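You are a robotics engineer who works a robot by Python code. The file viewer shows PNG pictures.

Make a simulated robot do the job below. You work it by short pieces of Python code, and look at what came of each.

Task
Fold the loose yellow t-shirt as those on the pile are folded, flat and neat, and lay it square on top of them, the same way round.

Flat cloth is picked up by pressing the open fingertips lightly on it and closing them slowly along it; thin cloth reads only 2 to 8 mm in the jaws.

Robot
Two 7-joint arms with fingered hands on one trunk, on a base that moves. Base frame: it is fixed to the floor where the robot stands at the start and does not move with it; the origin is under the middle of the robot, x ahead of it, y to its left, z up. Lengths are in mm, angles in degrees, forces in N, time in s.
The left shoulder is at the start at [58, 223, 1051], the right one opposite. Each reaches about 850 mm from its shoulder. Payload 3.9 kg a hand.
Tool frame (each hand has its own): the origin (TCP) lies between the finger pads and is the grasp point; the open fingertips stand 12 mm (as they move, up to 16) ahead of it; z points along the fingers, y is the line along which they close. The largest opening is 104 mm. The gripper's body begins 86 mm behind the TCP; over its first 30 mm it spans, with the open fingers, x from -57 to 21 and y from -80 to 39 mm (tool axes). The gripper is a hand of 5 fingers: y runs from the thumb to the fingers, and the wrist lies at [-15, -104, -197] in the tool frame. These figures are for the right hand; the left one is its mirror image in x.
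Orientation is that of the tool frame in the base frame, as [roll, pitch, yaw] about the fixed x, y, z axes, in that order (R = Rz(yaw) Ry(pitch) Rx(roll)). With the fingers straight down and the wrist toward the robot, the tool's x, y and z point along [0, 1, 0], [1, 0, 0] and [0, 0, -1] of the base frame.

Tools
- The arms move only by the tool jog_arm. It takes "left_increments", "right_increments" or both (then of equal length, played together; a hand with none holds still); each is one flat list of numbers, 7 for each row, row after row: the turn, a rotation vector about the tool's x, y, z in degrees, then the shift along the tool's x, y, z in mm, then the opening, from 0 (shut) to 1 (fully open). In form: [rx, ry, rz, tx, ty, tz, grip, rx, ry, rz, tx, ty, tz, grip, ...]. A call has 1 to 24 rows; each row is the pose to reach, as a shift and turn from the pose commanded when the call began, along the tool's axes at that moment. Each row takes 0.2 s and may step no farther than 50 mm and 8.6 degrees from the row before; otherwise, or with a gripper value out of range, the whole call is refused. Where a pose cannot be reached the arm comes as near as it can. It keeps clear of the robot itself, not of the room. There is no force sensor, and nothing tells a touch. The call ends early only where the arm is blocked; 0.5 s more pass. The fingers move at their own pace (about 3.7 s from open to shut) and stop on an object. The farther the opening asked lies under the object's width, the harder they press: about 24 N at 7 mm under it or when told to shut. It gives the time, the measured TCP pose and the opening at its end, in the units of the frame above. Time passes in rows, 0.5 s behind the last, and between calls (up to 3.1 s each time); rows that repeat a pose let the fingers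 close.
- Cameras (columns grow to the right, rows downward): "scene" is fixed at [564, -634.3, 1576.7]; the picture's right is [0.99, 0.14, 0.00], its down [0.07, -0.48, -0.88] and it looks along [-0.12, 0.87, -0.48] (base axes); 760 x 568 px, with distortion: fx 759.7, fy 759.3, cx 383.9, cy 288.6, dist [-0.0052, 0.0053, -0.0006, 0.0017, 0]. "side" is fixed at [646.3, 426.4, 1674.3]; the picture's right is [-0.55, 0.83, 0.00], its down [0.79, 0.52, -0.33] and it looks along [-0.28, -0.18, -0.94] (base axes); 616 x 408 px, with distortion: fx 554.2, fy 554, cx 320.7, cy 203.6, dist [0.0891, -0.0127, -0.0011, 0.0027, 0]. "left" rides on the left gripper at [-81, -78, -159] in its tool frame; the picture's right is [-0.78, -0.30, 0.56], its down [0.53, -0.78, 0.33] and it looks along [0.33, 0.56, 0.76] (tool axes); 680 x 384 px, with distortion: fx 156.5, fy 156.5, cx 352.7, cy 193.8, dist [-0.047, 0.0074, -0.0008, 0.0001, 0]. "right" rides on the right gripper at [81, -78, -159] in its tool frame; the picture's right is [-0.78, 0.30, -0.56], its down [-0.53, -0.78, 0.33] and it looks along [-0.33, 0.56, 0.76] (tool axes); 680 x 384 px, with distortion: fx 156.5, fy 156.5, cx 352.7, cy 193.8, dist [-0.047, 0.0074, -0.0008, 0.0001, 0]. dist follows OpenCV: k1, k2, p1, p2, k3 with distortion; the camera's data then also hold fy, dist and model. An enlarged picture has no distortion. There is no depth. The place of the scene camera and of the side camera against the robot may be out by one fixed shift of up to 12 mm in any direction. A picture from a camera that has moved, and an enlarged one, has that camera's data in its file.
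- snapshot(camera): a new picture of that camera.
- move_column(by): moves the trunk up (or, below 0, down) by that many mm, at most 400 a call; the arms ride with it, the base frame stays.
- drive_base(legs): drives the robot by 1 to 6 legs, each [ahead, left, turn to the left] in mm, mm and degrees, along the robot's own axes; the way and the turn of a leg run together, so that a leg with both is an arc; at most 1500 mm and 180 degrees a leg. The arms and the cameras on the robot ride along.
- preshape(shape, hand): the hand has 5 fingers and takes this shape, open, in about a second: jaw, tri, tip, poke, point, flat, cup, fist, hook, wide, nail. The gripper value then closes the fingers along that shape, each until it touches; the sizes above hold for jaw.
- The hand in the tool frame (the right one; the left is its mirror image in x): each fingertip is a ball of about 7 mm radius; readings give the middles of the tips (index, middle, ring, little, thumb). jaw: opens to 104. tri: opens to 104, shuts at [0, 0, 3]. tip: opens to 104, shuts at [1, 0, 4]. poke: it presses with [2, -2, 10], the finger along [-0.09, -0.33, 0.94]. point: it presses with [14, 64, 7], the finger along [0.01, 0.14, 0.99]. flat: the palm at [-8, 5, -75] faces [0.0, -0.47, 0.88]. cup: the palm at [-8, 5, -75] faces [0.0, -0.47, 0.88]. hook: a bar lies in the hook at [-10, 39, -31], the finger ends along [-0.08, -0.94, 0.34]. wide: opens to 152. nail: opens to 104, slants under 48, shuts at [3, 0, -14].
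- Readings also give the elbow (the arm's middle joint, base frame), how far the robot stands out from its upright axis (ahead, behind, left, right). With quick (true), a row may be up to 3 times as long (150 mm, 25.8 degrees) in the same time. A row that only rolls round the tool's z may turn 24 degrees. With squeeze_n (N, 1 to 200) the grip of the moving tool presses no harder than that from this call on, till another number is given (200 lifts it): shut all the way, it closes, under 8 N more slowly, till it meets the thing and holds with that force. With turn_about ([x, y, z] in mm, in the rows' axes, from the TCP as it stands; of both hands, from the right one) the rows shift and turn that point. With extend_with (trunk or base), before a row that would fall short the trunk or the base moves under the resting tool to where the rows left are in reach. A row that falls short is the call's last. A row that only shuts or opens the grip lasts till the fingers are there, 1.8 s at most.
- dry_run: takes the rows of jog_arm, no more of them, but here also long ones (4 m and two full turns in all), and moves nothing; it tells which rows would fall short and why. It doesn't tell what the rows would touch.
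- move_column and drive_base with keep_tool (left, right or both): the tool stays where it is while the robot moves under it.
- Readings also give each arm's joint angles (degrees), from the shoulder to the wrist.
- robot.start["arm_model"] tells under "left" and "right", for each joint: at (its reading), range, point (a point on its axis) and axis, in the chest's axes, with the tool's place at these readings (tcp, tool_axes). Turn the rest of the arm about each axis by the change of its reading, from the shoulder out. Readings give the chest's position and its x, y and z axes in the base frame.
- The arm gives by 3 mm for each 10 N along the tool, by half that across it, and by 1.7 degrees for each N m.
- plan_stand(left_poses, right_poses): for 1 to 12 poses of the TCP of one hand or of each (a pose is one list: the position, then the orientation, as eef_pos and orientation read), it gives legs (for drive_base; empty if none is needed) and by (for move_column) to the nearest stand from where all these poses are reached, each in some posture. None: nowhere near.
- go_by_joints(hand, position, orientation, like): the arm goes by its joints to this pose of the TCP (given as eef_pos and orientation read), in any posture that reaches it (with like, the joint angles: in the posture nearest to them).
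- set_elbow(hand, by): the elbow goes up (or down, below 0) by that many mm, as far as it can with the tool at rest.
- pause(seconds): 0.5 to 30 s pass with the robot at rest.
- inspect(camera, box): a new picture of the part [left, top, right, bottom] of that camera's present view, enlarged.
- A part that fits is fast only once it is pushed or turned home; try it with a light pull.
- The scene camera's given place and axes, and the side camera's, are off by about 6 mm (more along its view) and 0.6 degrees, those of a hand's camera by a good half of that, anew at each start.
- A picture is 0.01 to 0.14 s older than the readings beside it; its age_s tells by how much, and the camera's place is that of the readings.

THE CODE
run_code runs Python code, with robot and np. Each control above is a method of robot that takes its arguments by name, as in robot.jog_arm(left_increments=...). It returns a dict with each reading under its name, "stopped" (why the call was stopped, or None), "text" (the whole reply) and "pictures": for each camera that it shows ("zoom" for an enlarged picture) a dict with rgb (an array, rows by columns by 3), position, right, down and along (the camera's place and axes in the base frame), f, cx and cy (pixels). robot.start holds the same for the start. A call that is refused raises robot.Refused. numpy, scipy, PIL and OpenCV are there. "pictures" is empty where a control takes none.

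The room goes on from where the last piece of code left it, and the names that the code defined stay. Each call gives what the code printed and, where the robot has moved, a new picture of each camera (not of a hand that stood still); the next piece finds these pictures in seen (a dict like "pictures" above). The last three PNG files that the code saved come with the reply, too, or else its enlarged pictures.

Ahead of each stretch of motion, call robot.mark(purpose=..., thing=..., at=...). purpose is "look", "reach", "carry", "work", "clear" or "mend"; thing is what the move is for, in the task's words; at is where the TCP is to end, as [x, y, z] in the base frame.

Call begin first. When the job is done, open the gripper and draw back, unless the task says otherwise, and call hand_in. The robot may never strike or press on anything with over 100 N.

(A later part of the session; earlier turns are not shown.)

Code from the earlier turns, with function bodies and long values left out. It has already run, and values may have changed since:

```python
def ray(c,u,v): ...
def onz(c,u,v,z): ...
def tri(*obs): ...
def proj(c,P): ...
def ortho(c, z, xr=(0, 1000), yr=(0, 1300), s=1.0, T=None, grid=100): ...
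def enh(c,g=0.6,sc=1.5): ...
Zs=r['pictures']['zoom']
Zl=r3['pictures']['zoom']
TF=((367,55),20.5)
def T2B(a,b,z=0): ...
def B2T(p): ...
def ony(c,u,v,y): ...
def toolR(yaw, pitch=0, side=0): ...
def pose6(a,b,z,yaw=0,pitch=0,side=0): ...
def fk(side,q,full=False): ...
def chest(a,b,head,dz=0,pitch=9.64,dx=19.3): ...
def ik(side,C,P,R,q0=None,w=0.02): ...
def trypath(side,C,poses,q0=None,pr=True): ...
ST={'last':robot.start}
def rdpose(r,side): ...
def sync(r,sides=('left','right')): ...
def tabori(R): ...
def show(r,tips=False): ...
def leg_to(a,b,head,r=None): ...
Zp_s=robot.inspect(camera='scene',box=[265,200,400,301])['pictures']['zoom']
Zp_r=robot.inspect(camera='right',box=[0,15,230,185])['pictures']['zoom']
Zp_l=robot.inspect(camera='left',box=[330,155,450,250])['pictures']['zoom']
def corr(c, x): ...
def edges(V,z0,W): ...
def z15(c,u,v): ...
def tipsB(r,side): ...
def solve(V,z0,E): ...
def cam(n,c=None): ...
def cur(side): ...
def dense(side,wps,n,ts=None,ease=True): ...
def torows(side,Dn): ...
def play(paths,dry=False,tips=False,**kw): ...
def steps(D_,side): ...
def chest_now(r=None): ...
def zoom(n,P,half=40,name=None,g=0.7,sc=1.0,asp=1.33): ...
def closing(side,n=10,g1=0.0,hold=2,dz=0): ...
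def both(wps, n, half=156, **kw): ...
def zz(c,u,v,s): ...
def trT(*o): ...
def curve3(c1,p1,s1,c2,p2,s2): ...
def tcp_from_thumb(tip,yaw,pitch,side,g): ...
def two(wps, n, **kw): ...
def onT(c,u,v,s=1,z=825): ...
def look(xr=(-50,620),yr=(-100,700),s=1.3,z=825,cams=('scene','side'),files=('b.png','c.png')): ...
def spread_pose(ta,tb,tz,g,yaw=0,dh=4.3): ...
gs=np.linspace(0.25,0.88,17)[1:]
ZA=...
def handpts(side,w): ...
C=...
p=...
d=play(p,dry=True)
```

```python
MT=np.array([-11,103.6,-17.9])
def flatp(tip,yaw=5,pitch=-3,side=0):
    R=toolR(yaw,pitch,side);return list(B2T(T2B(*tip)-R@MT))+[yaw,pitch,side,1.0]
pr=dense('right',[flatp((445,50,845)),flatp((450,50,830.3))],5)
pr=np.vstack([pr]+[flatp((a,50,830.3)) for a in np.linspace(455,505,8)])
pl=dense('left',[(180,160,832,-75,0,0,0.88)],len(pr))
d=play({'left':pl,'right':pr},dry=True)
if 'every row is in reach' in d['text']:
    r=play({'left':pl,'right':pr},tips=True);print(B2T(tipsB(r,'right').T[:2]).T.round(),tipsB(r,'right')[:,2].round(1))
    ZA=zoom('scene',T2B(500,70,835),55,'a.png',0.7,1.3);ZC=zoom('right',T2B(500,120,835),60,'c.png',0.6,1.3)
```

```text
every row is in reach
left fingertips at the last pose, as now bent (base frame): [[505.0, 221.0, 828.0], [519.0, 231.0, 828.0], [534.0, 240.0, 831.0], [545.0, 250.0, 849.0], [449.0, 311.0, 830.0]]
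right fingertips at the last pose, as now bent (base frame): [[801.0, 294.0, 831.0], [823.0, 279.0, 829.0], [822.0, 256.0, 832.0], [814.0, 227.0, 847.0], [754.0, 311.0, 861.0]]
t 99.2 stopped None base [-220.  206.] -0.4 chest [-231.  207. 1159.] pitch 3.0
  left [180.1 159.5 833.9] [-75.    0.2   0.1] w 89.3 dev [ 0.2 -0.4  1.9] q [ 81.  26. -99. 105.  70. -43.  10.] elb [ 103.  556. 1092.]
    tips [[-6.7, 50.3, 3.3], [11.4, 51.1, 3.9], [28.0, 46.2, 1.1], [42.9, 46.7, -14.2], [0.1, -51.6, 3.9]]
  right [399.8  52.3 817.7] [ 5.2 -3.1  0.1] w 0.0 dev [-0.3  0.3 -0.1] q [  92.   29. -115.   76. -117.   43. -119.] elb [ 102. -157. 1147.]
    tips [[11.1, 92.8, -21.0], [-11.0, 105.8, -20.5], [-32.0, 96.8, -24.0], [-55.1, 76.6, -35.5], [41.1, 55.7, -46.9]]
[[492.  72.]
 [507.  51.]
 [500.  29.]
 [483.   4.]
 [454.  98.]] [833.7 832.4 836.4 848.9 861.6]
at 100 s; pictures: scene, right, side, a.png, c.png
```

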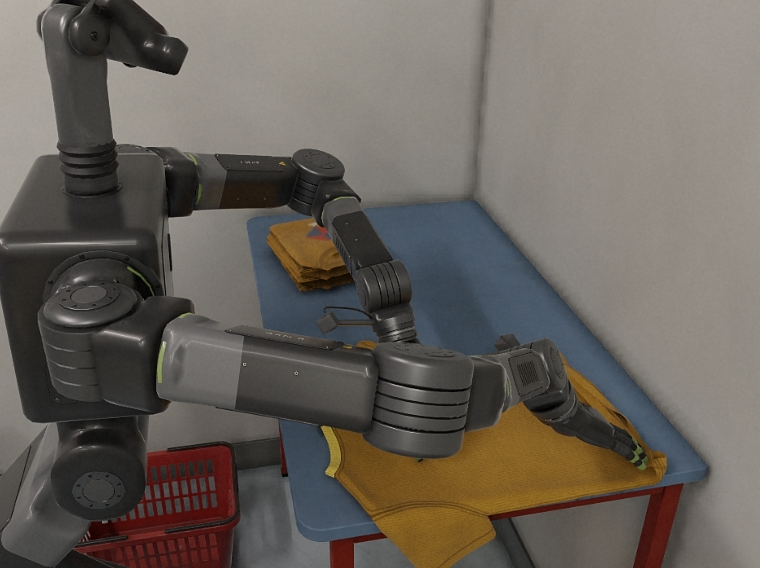

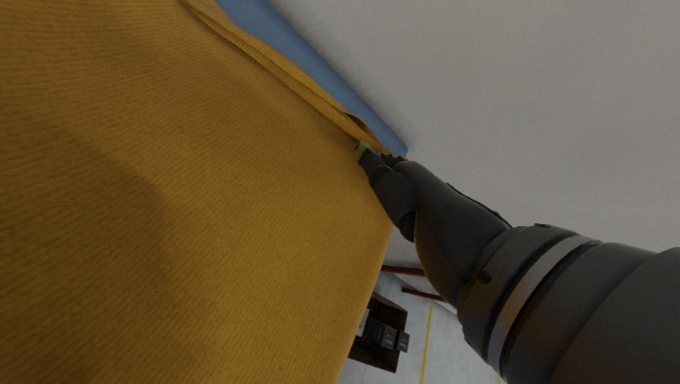

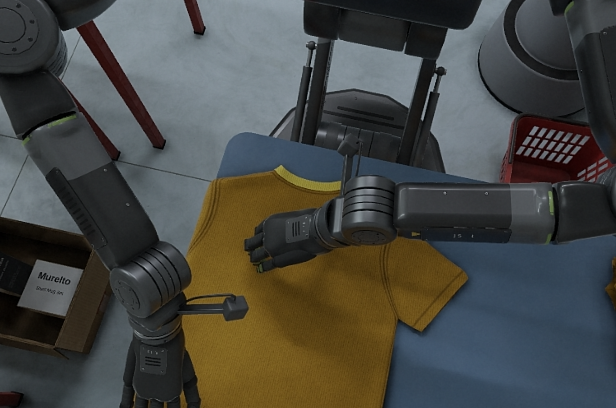

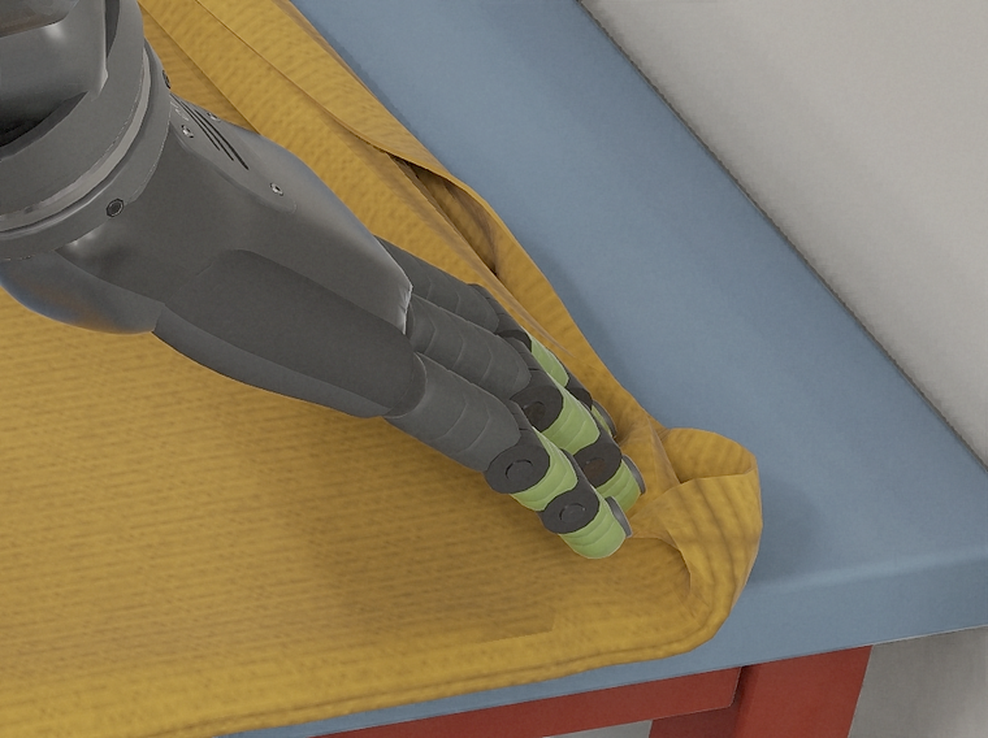

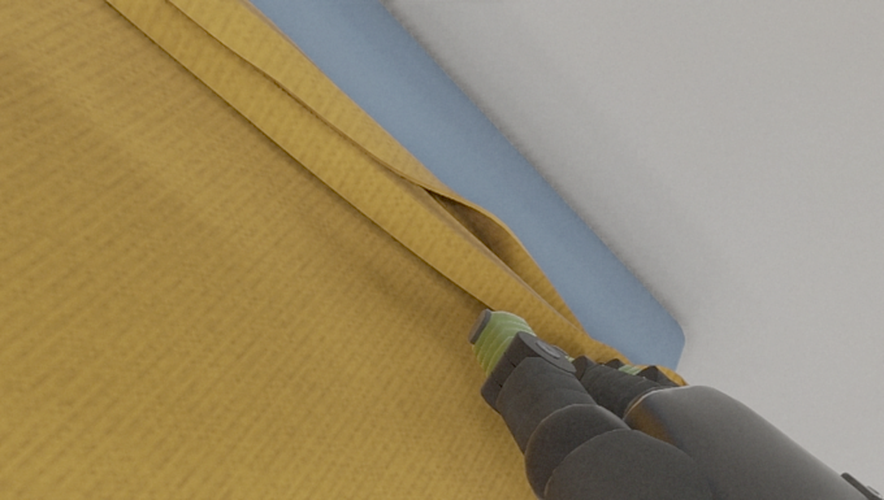

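```python
pr=np.array([flatp((a,50,z)) for a,z in zip(np.linspace(511,553,8),[830.5,830.8,831,831.5,832,832.5,833,833.5])])
r=play({'right':pr},tips=True);print(B2T(tipsB(r,'right').T[:2]).T.round(),tipsB(r,'right')[:,2].round(1))
ZA=zoom('scene',T2B(510,130,835),75,'a.png',0.7,1.3);ZC=zoom('right',T2B(500,170,835),70,'c.png',0.6,1.3)
```

```text
t 101.7 stopped None base [-220.  206.] -0.4 chest [-231.  207. 1159.] pitch 3.0
  left [179.8 159.7 833.9] [-75.    0.3   0.1] w 82.3 dev [-0.1 -0.3  1.9] q [ 81.  26. -99. 105.  69. -43.  10.] elb [ 102.  556. 1092.]
    tips [[-5.7, 46.0, 3.7], [12.1, 47.5, 3.3], [27.1, 41.2, 0.9], [41.8, 43.6, -13.1], [-0.3, -49.3, 3.2]]
  right [447.6  52.1 821.1] [ 5.2 -3.1  0.1] w 0.0 dev [-0.5  0.   0.1] q [  90.   22. -112.   60. -106.   41. -133.] elb [ 115. -123. 1134.]
    tips [[10.4, 94.2, -21.0], [-11.0, 105.8, -20.5], [-32.0, 96.8, -24.0], [-55.1, 76.6, -35.5], [41.1, 55.7, -46.9]]
[[541.  71.]
 [555.  51.]
 [548.  29.]
 [531.   4.]
 [502.  98.]] [837.  835.8 839.8 852.3 865. ]
at 102 s; pictures: scene, right, left, side, a.png, c.png
```

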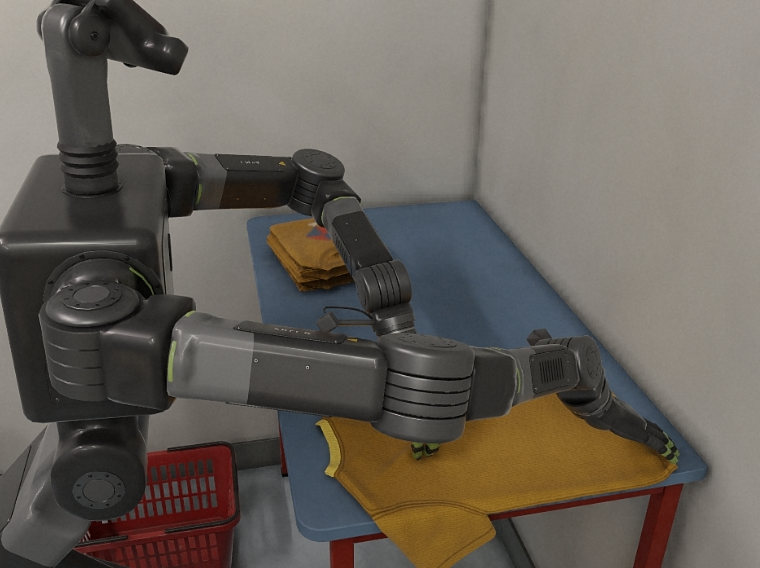

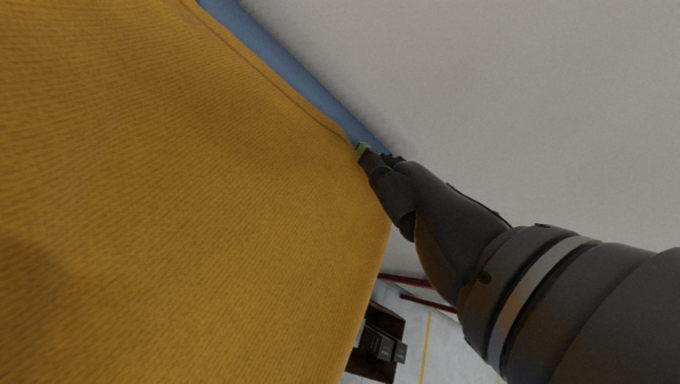

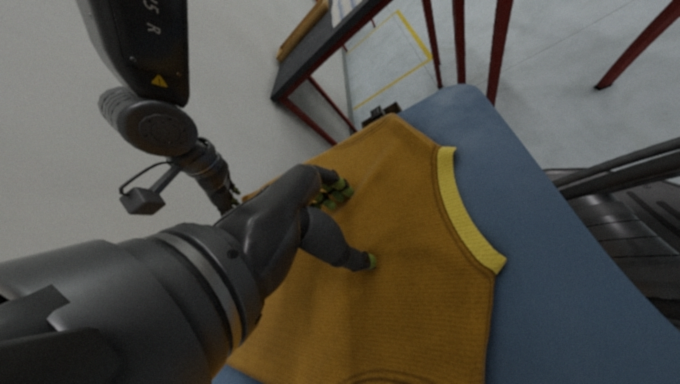

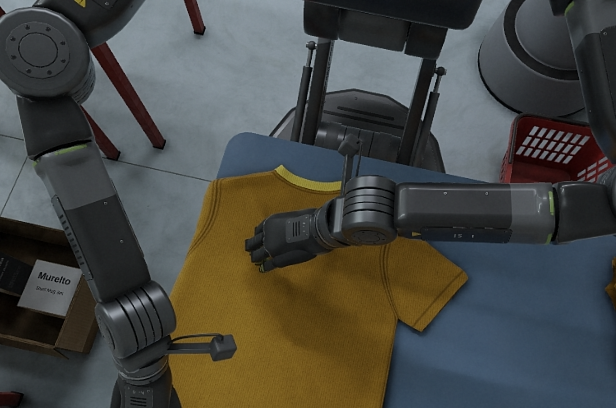

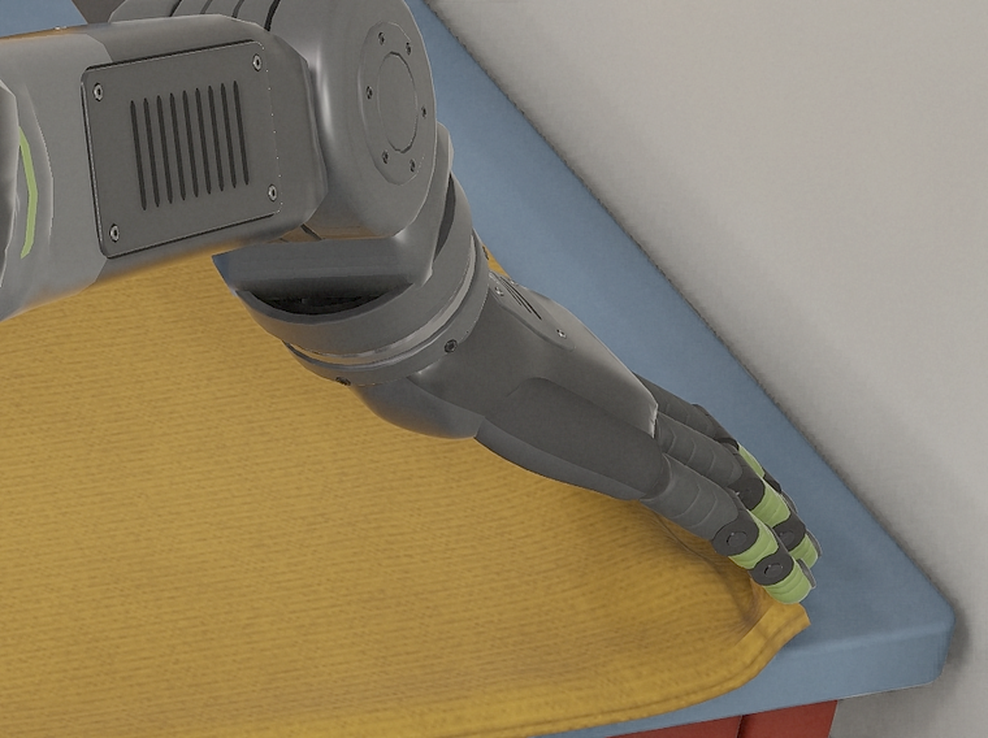

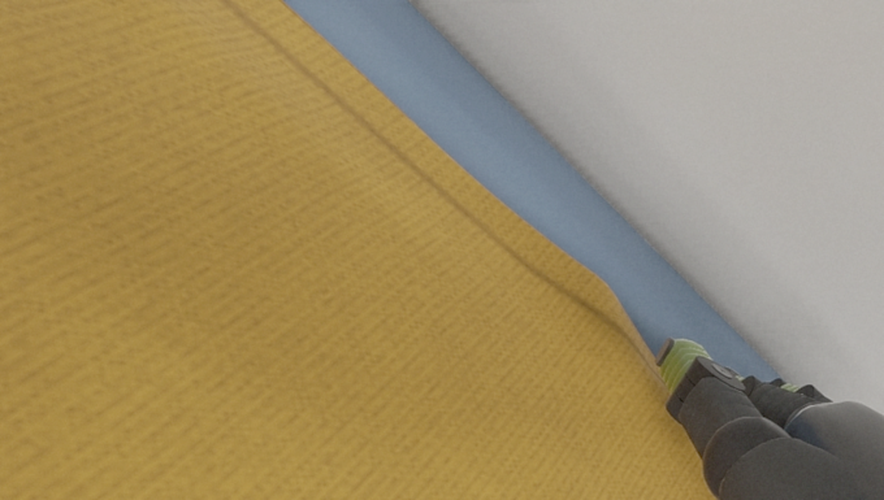

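```python
robot.mark(purpose='reach',thing='left sleeve and left hem corner of the t-shirt',at=[float(v) for v in T2B(165,250,930)])
p={'left':dense('left',[(180,162,870,-75,0,0,0.95),(160,250,935,-85,0,0,0.9)],9),'right':dense('right',[(448,55,850,5,-3,0,1.0),(410,70,935,25,0,0,1.0)],9)}
r=play(p)
r=robot.preshape(shape='jaw',hand='right');show(r,True)
look(cams=('right','scene','side'),files=('a.png','b.png','c.png'));
```

```text
t 104.4 stopped None base [-220.  206.] -0.4 chest [-231.  208. 1159.] pitch 3.1
  left [159.5 250.5 934.8] [-84.8   0.2  -0.1] w 94.1 dev [-0.6  0.3 -0.2] q [ 90.  43. -91. 117.  95. -52. -14.] elb [  58.  641. 1145.]
  right [410.3  70.3 934.9] [25.   0.1 -0.2] w 0.0 dev [ 0.2  0.3 -0.1] q [ 101.   33. -108.   78.  -97.   44. -153.] elb [  90. -177. 1192.]
t 105.3 stopped None base [-220.  206.] -0.4 chest [-231.  208. 1159.] pitch 3.0
  left [159.4 250.4 935. ] [-84.8   0.2   0. ] w 94.1 dev [-0.7  0.2  0. ] q [ 90.  43. -91. 117.  95. -52. -14.] elb [  58.  641. 1145.]
    tips [[-5.2, 53.9, 3.9], [11.6, 53.7, 4.2], [27.5, 55.3, 0.2], [42.0, 52.8, -16.3], [0.2, -54.9, 2.7]]
  right [410.   70.6 934.8] [25.   0.1 -0.2] w 96.9 dev [-0.2  0.5 -0.2] q [ 101.   33. -108.   78.  -97.   44. -153.] elb [  90. -177. 1192.]
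    tips [[6.1, 59.0, 2.6], [-10.9, 59.4, 4.5], [-27.4, 62.2, -1.0], [-45.2, 60.2, -22.0], [8.8, -53.2, 3.3]]
at 106 s; pictures: scene, right, left, side, a.png, b.png, c.png
```

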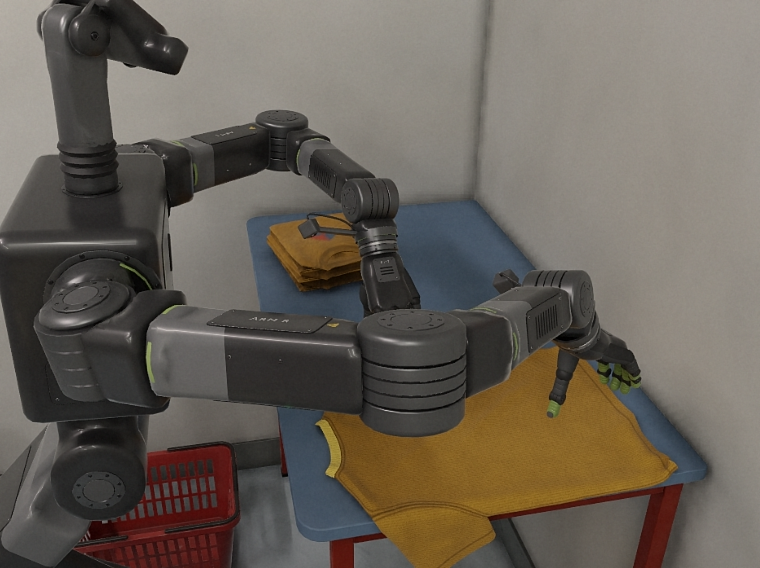

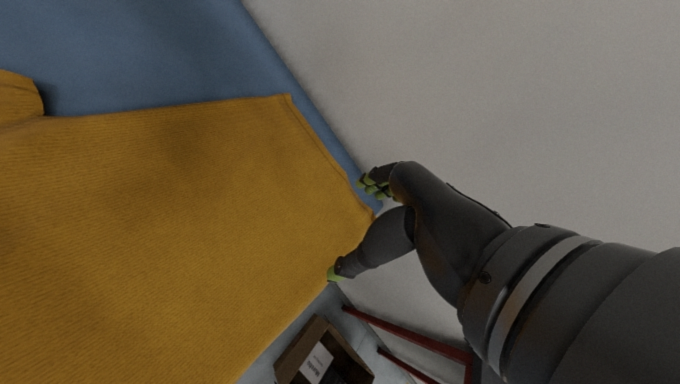

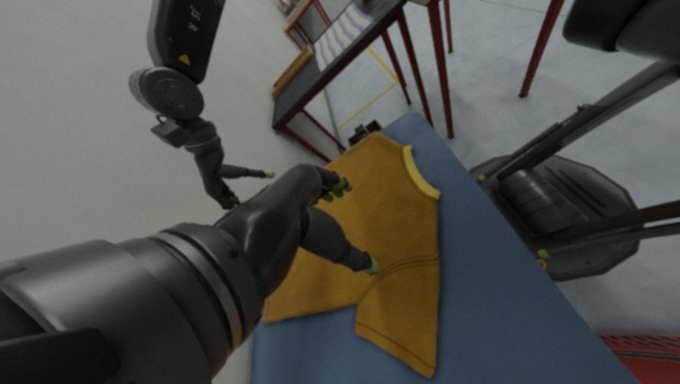

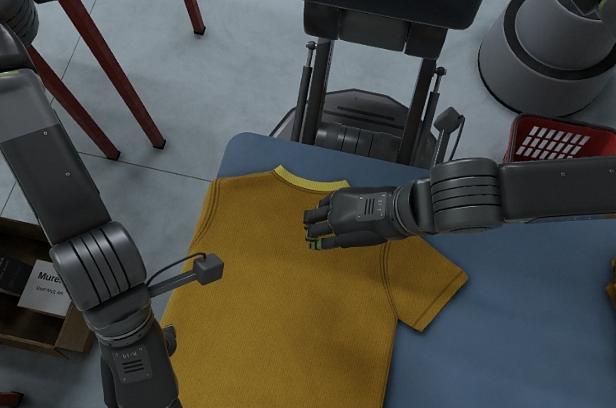

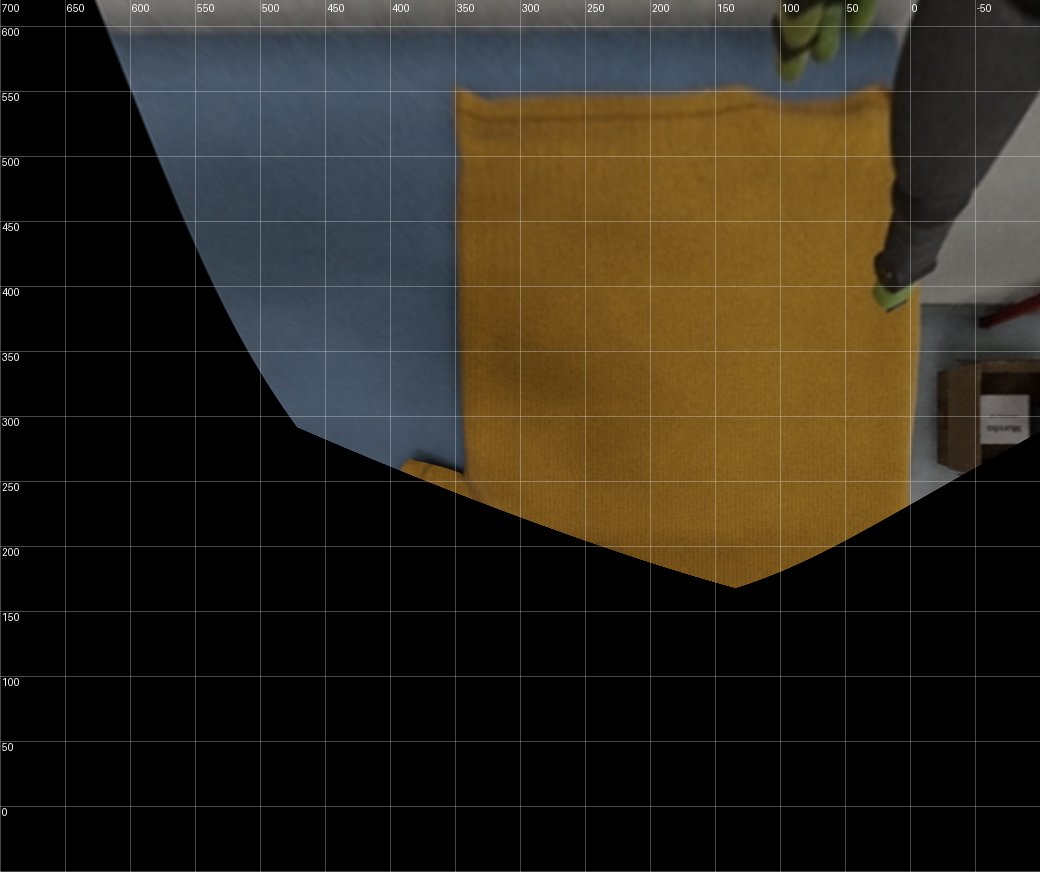

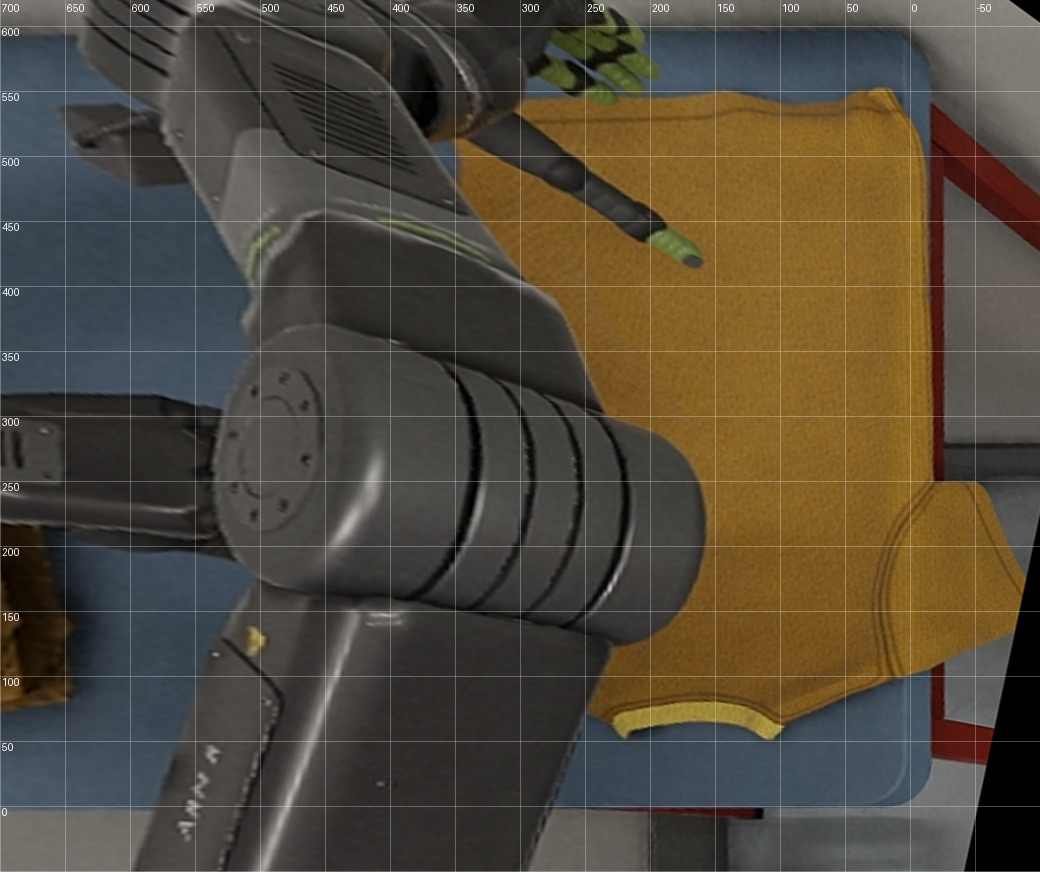

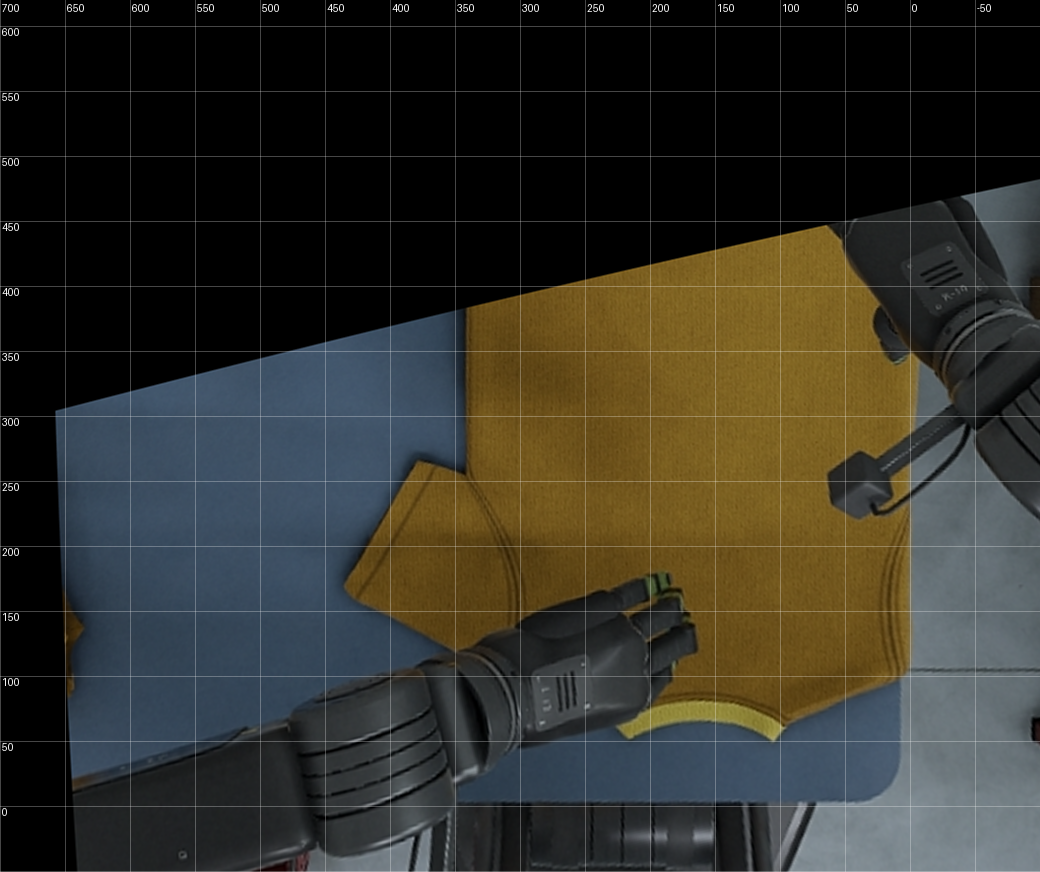

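```python
Cs=cam('scene',Zp_s);Cr=cam('right',Zp_r);Cl=cam('left',Zp_l);Cs0=cam('scene',Zs);Cl0=cam('left',Zl)
print('hem far top',onT(Cs,1027,450,1.5,870),'hem far bot',onT(Cs,1028,612,1.5,829))
print('hem near top',onT(Cs,300,614,1.5,865),'hem near bot',onT(Cs,299,771,1.5,824.5))
print('sh far',trT(zz(Cs,1034,412,1.5),zz(Cl,490,61,1.5)),trT(zz(Cs,1034,412,1.5),zz(Cr,680,300,1.5)))
print('fold far',trT(zz(Cs,675,108,1.5),zz(Cl,264,289,1.5)),trT(zz(Cs,675,108,1.5),zz(Cr,195,57,1.5)))
S1=cam('scene',robot.inspect(camera='scene',box=[255,200,400,305])['pictures']['zoom'])
ortho(Cl,878,xr=(0,350),yr=(580,960),s=3,T=TF,grid=50).save('a.png')
ortho(Cs0,878,xr=(0,350),yr=(580,960),s=3,T=TF,grid=50).save('b.png')
ortho(Cr,878,xr=(0,350),yr=(580,960),s=3,T=TF,grid=50).save('c.png')
```

```text
hem far top [273.3 691.7 870. ] hem far bot [272.1 682.9 829. ]
hem near top [ 85.8 649.7 865. ] hem near bot [ 83.3 645.7 824.5]
sh far (array([272.9, 692.8, 877.8]), [3.1, 3.1]) (array([271.8, 688.9, 879.6]), [3.4, 3.4])
fold far (array([219.9, 897.5, 879.5]), [1.0, 1.0]) (array([220.9, 898.6, 879.7]), [0.0, 0.0])
at 106 s; pictures: a.png, b.png, c.png
```

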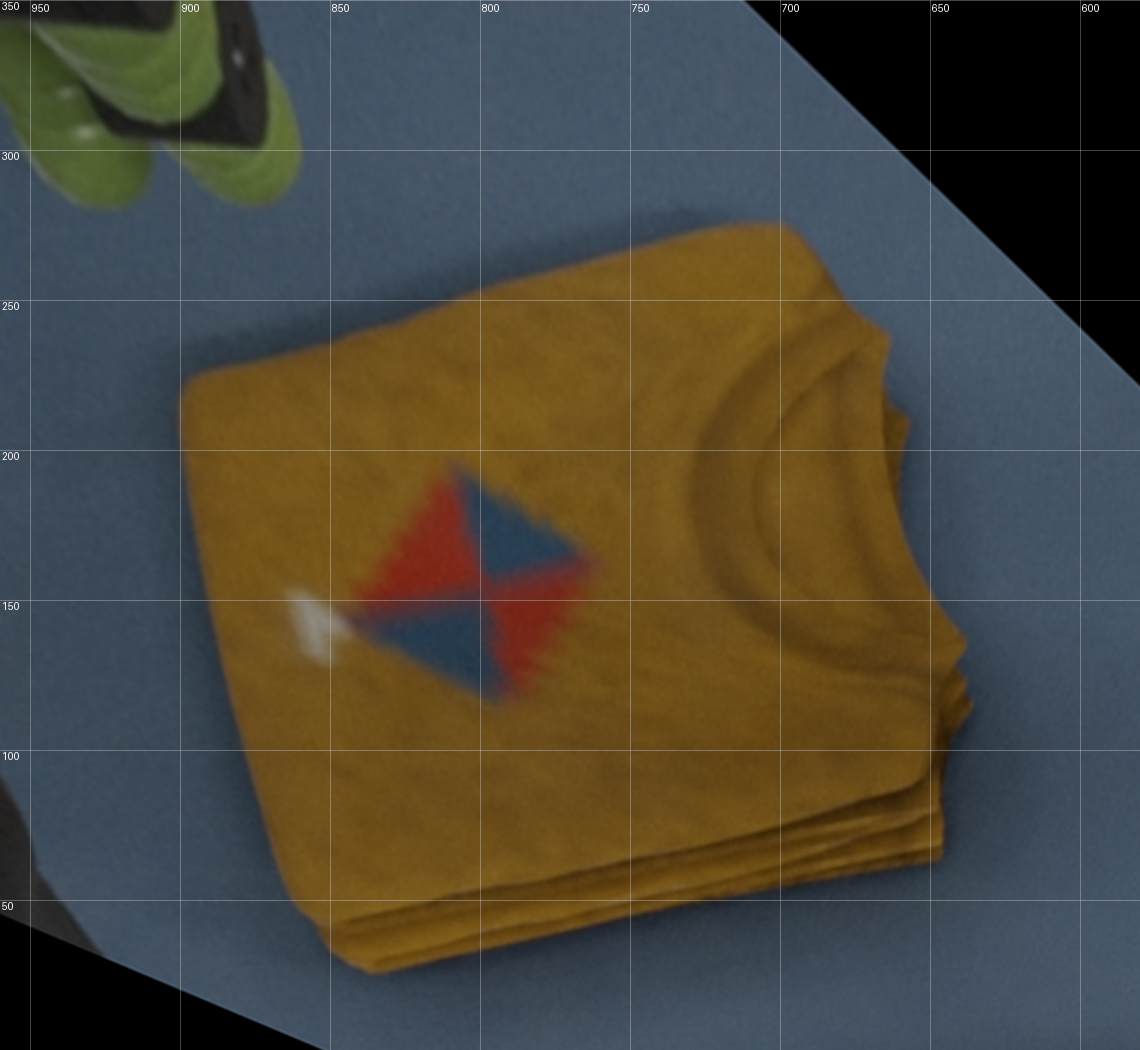

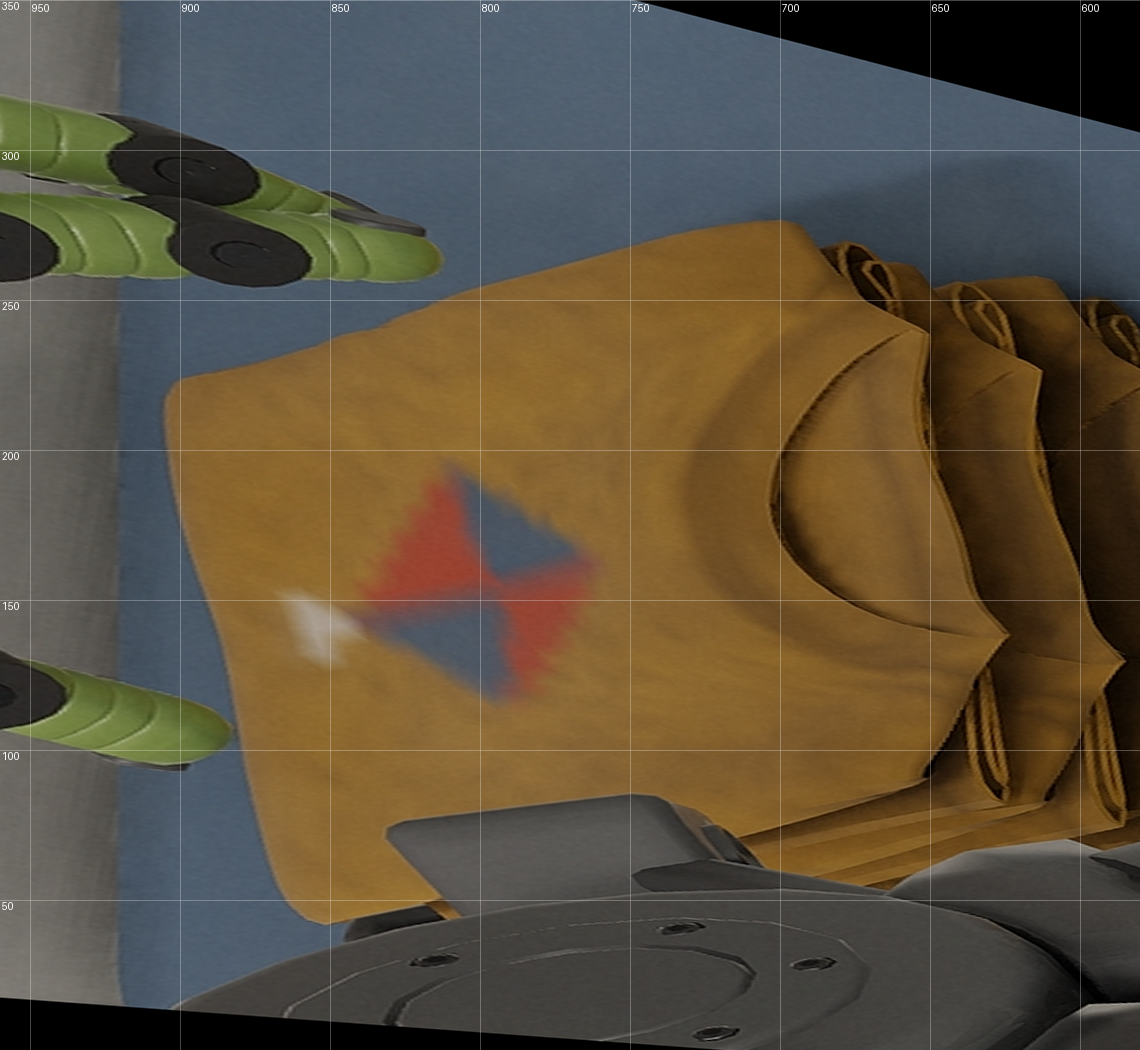

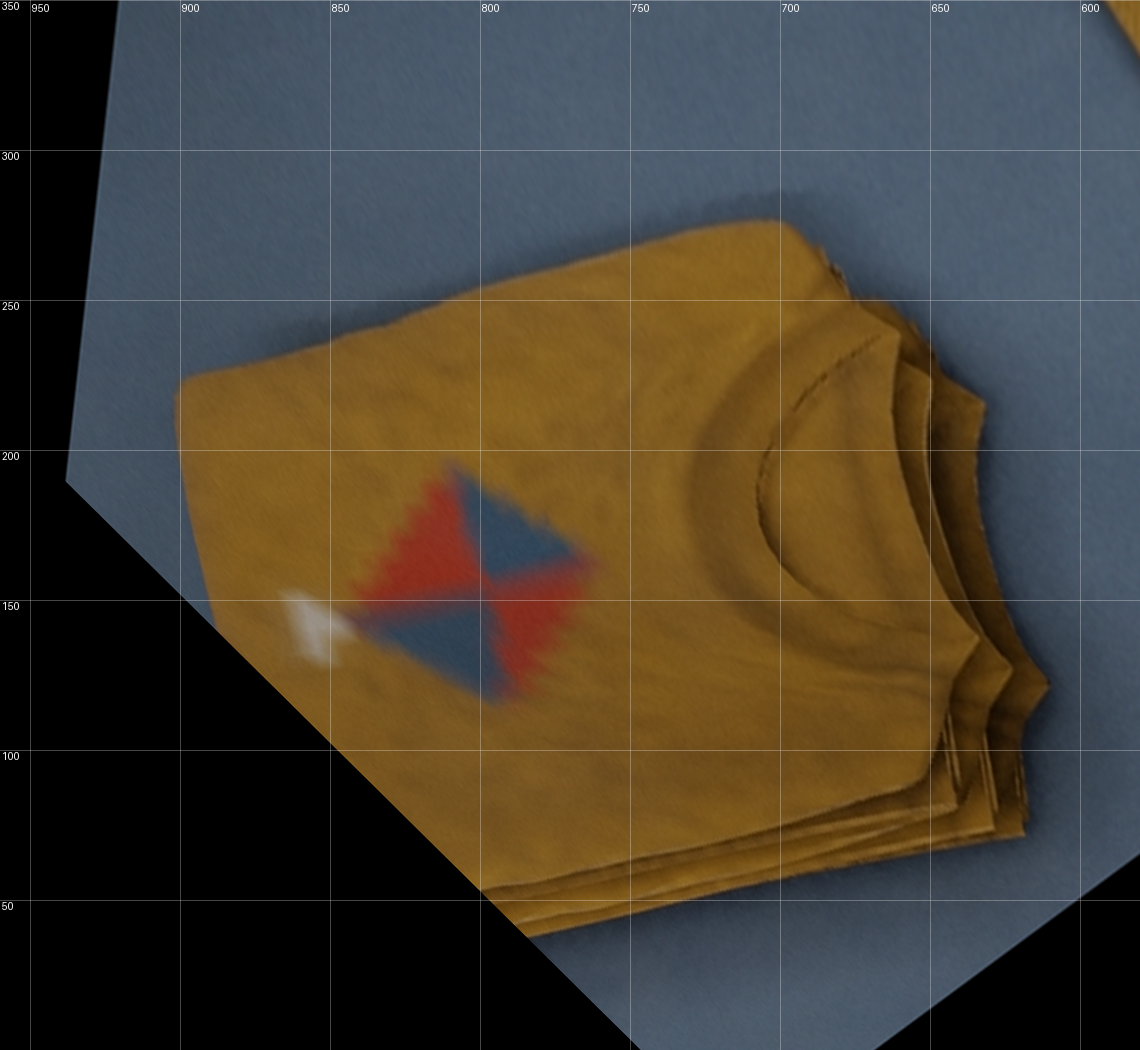

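```python
r=robot.drive_base(legs=[leg_to(-160,285,18)]);sync(r);show(r)
GS=0.40
gl=(175,400,833,-80,0,0,GS);gr=(510,314,833,65,0,0,GS)
pl=np.vstack([dense('left',[(175,402,870,-80,0,0,GS),gl],8),[(150,520,845,-80,0,0,0),(150,470,950,-80,-10,0,0),(150,370,990,-80,-20,0,0),(150,270,920,-80,-25,0,0),(150,242,850,-80,-25,0,0)]])
pr=np.vstack([dense('right',[(508,316,870,62,0,0,GS),gr],8),[(485,434,845,65,0,0,0),(485,420,870,65,8,0,0),(485,385,885,65,15,0,0),(485,355,865,65,22,0,0),(485,345,850,65,25,0,0)]])
d=play({'left':pl,'right':pr},dry=True)
look(xr=(0,620),yr=(50,650),s=1.5,cams=('right','left','side'),files=('a.png','b.png','c.png'));
```

```text
t 107.9 stopped None base [-159.  284.] 18.2 chest [-171.  282. 1159.] pitch 3.0
  left [186.2 445.6 934.9] [-66.5   0.2   0. ] w 94.1 dev [0. 0. 0.] q [ 90.  43. -91. 117.  95. -52. -14.] elb [ -32.  785. 1145.]
  right [480.1 353.9 935.4] [43.3  0.1 -0.1] w 101.1 dev [0. 0. 0.] q [ 101.   33. -108.   78.  -97.   44. -153.] elb [ 254.   18. 1192.]
right hand would fall short: row 3, 4, 5, 6, 7, 8, 9, 10, 11, 12, 13 (row 3: joint 7 at its end (1 is at the shoulder); short by 13.0 mm and 3.0 degrees; another posture of the arm reaches the last pose; with extend_with the robot looks for a place from which the rows are in reach)
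left fingertips at the last pose, as now bent (base frame): [[442.0, 290.0, 823.0], [457.0, 299.0, 823.0], [473.0, 305.0, 826.0], [487.0, 309.0, 842.0], [397.0, 378.0, 870.0]]
right fingertips at the last pose, as now bent (base frame): [[699.0, 602.0, 872.0], [716.0, 603.0, 871.0], [733.0, 600.0, 875.0], [747.0, 588.0, 891.0], [697.0, 496.0, 823.0]]
at 108 s; pictures: scene, right, left, side, a.png, b.png, c.png
```

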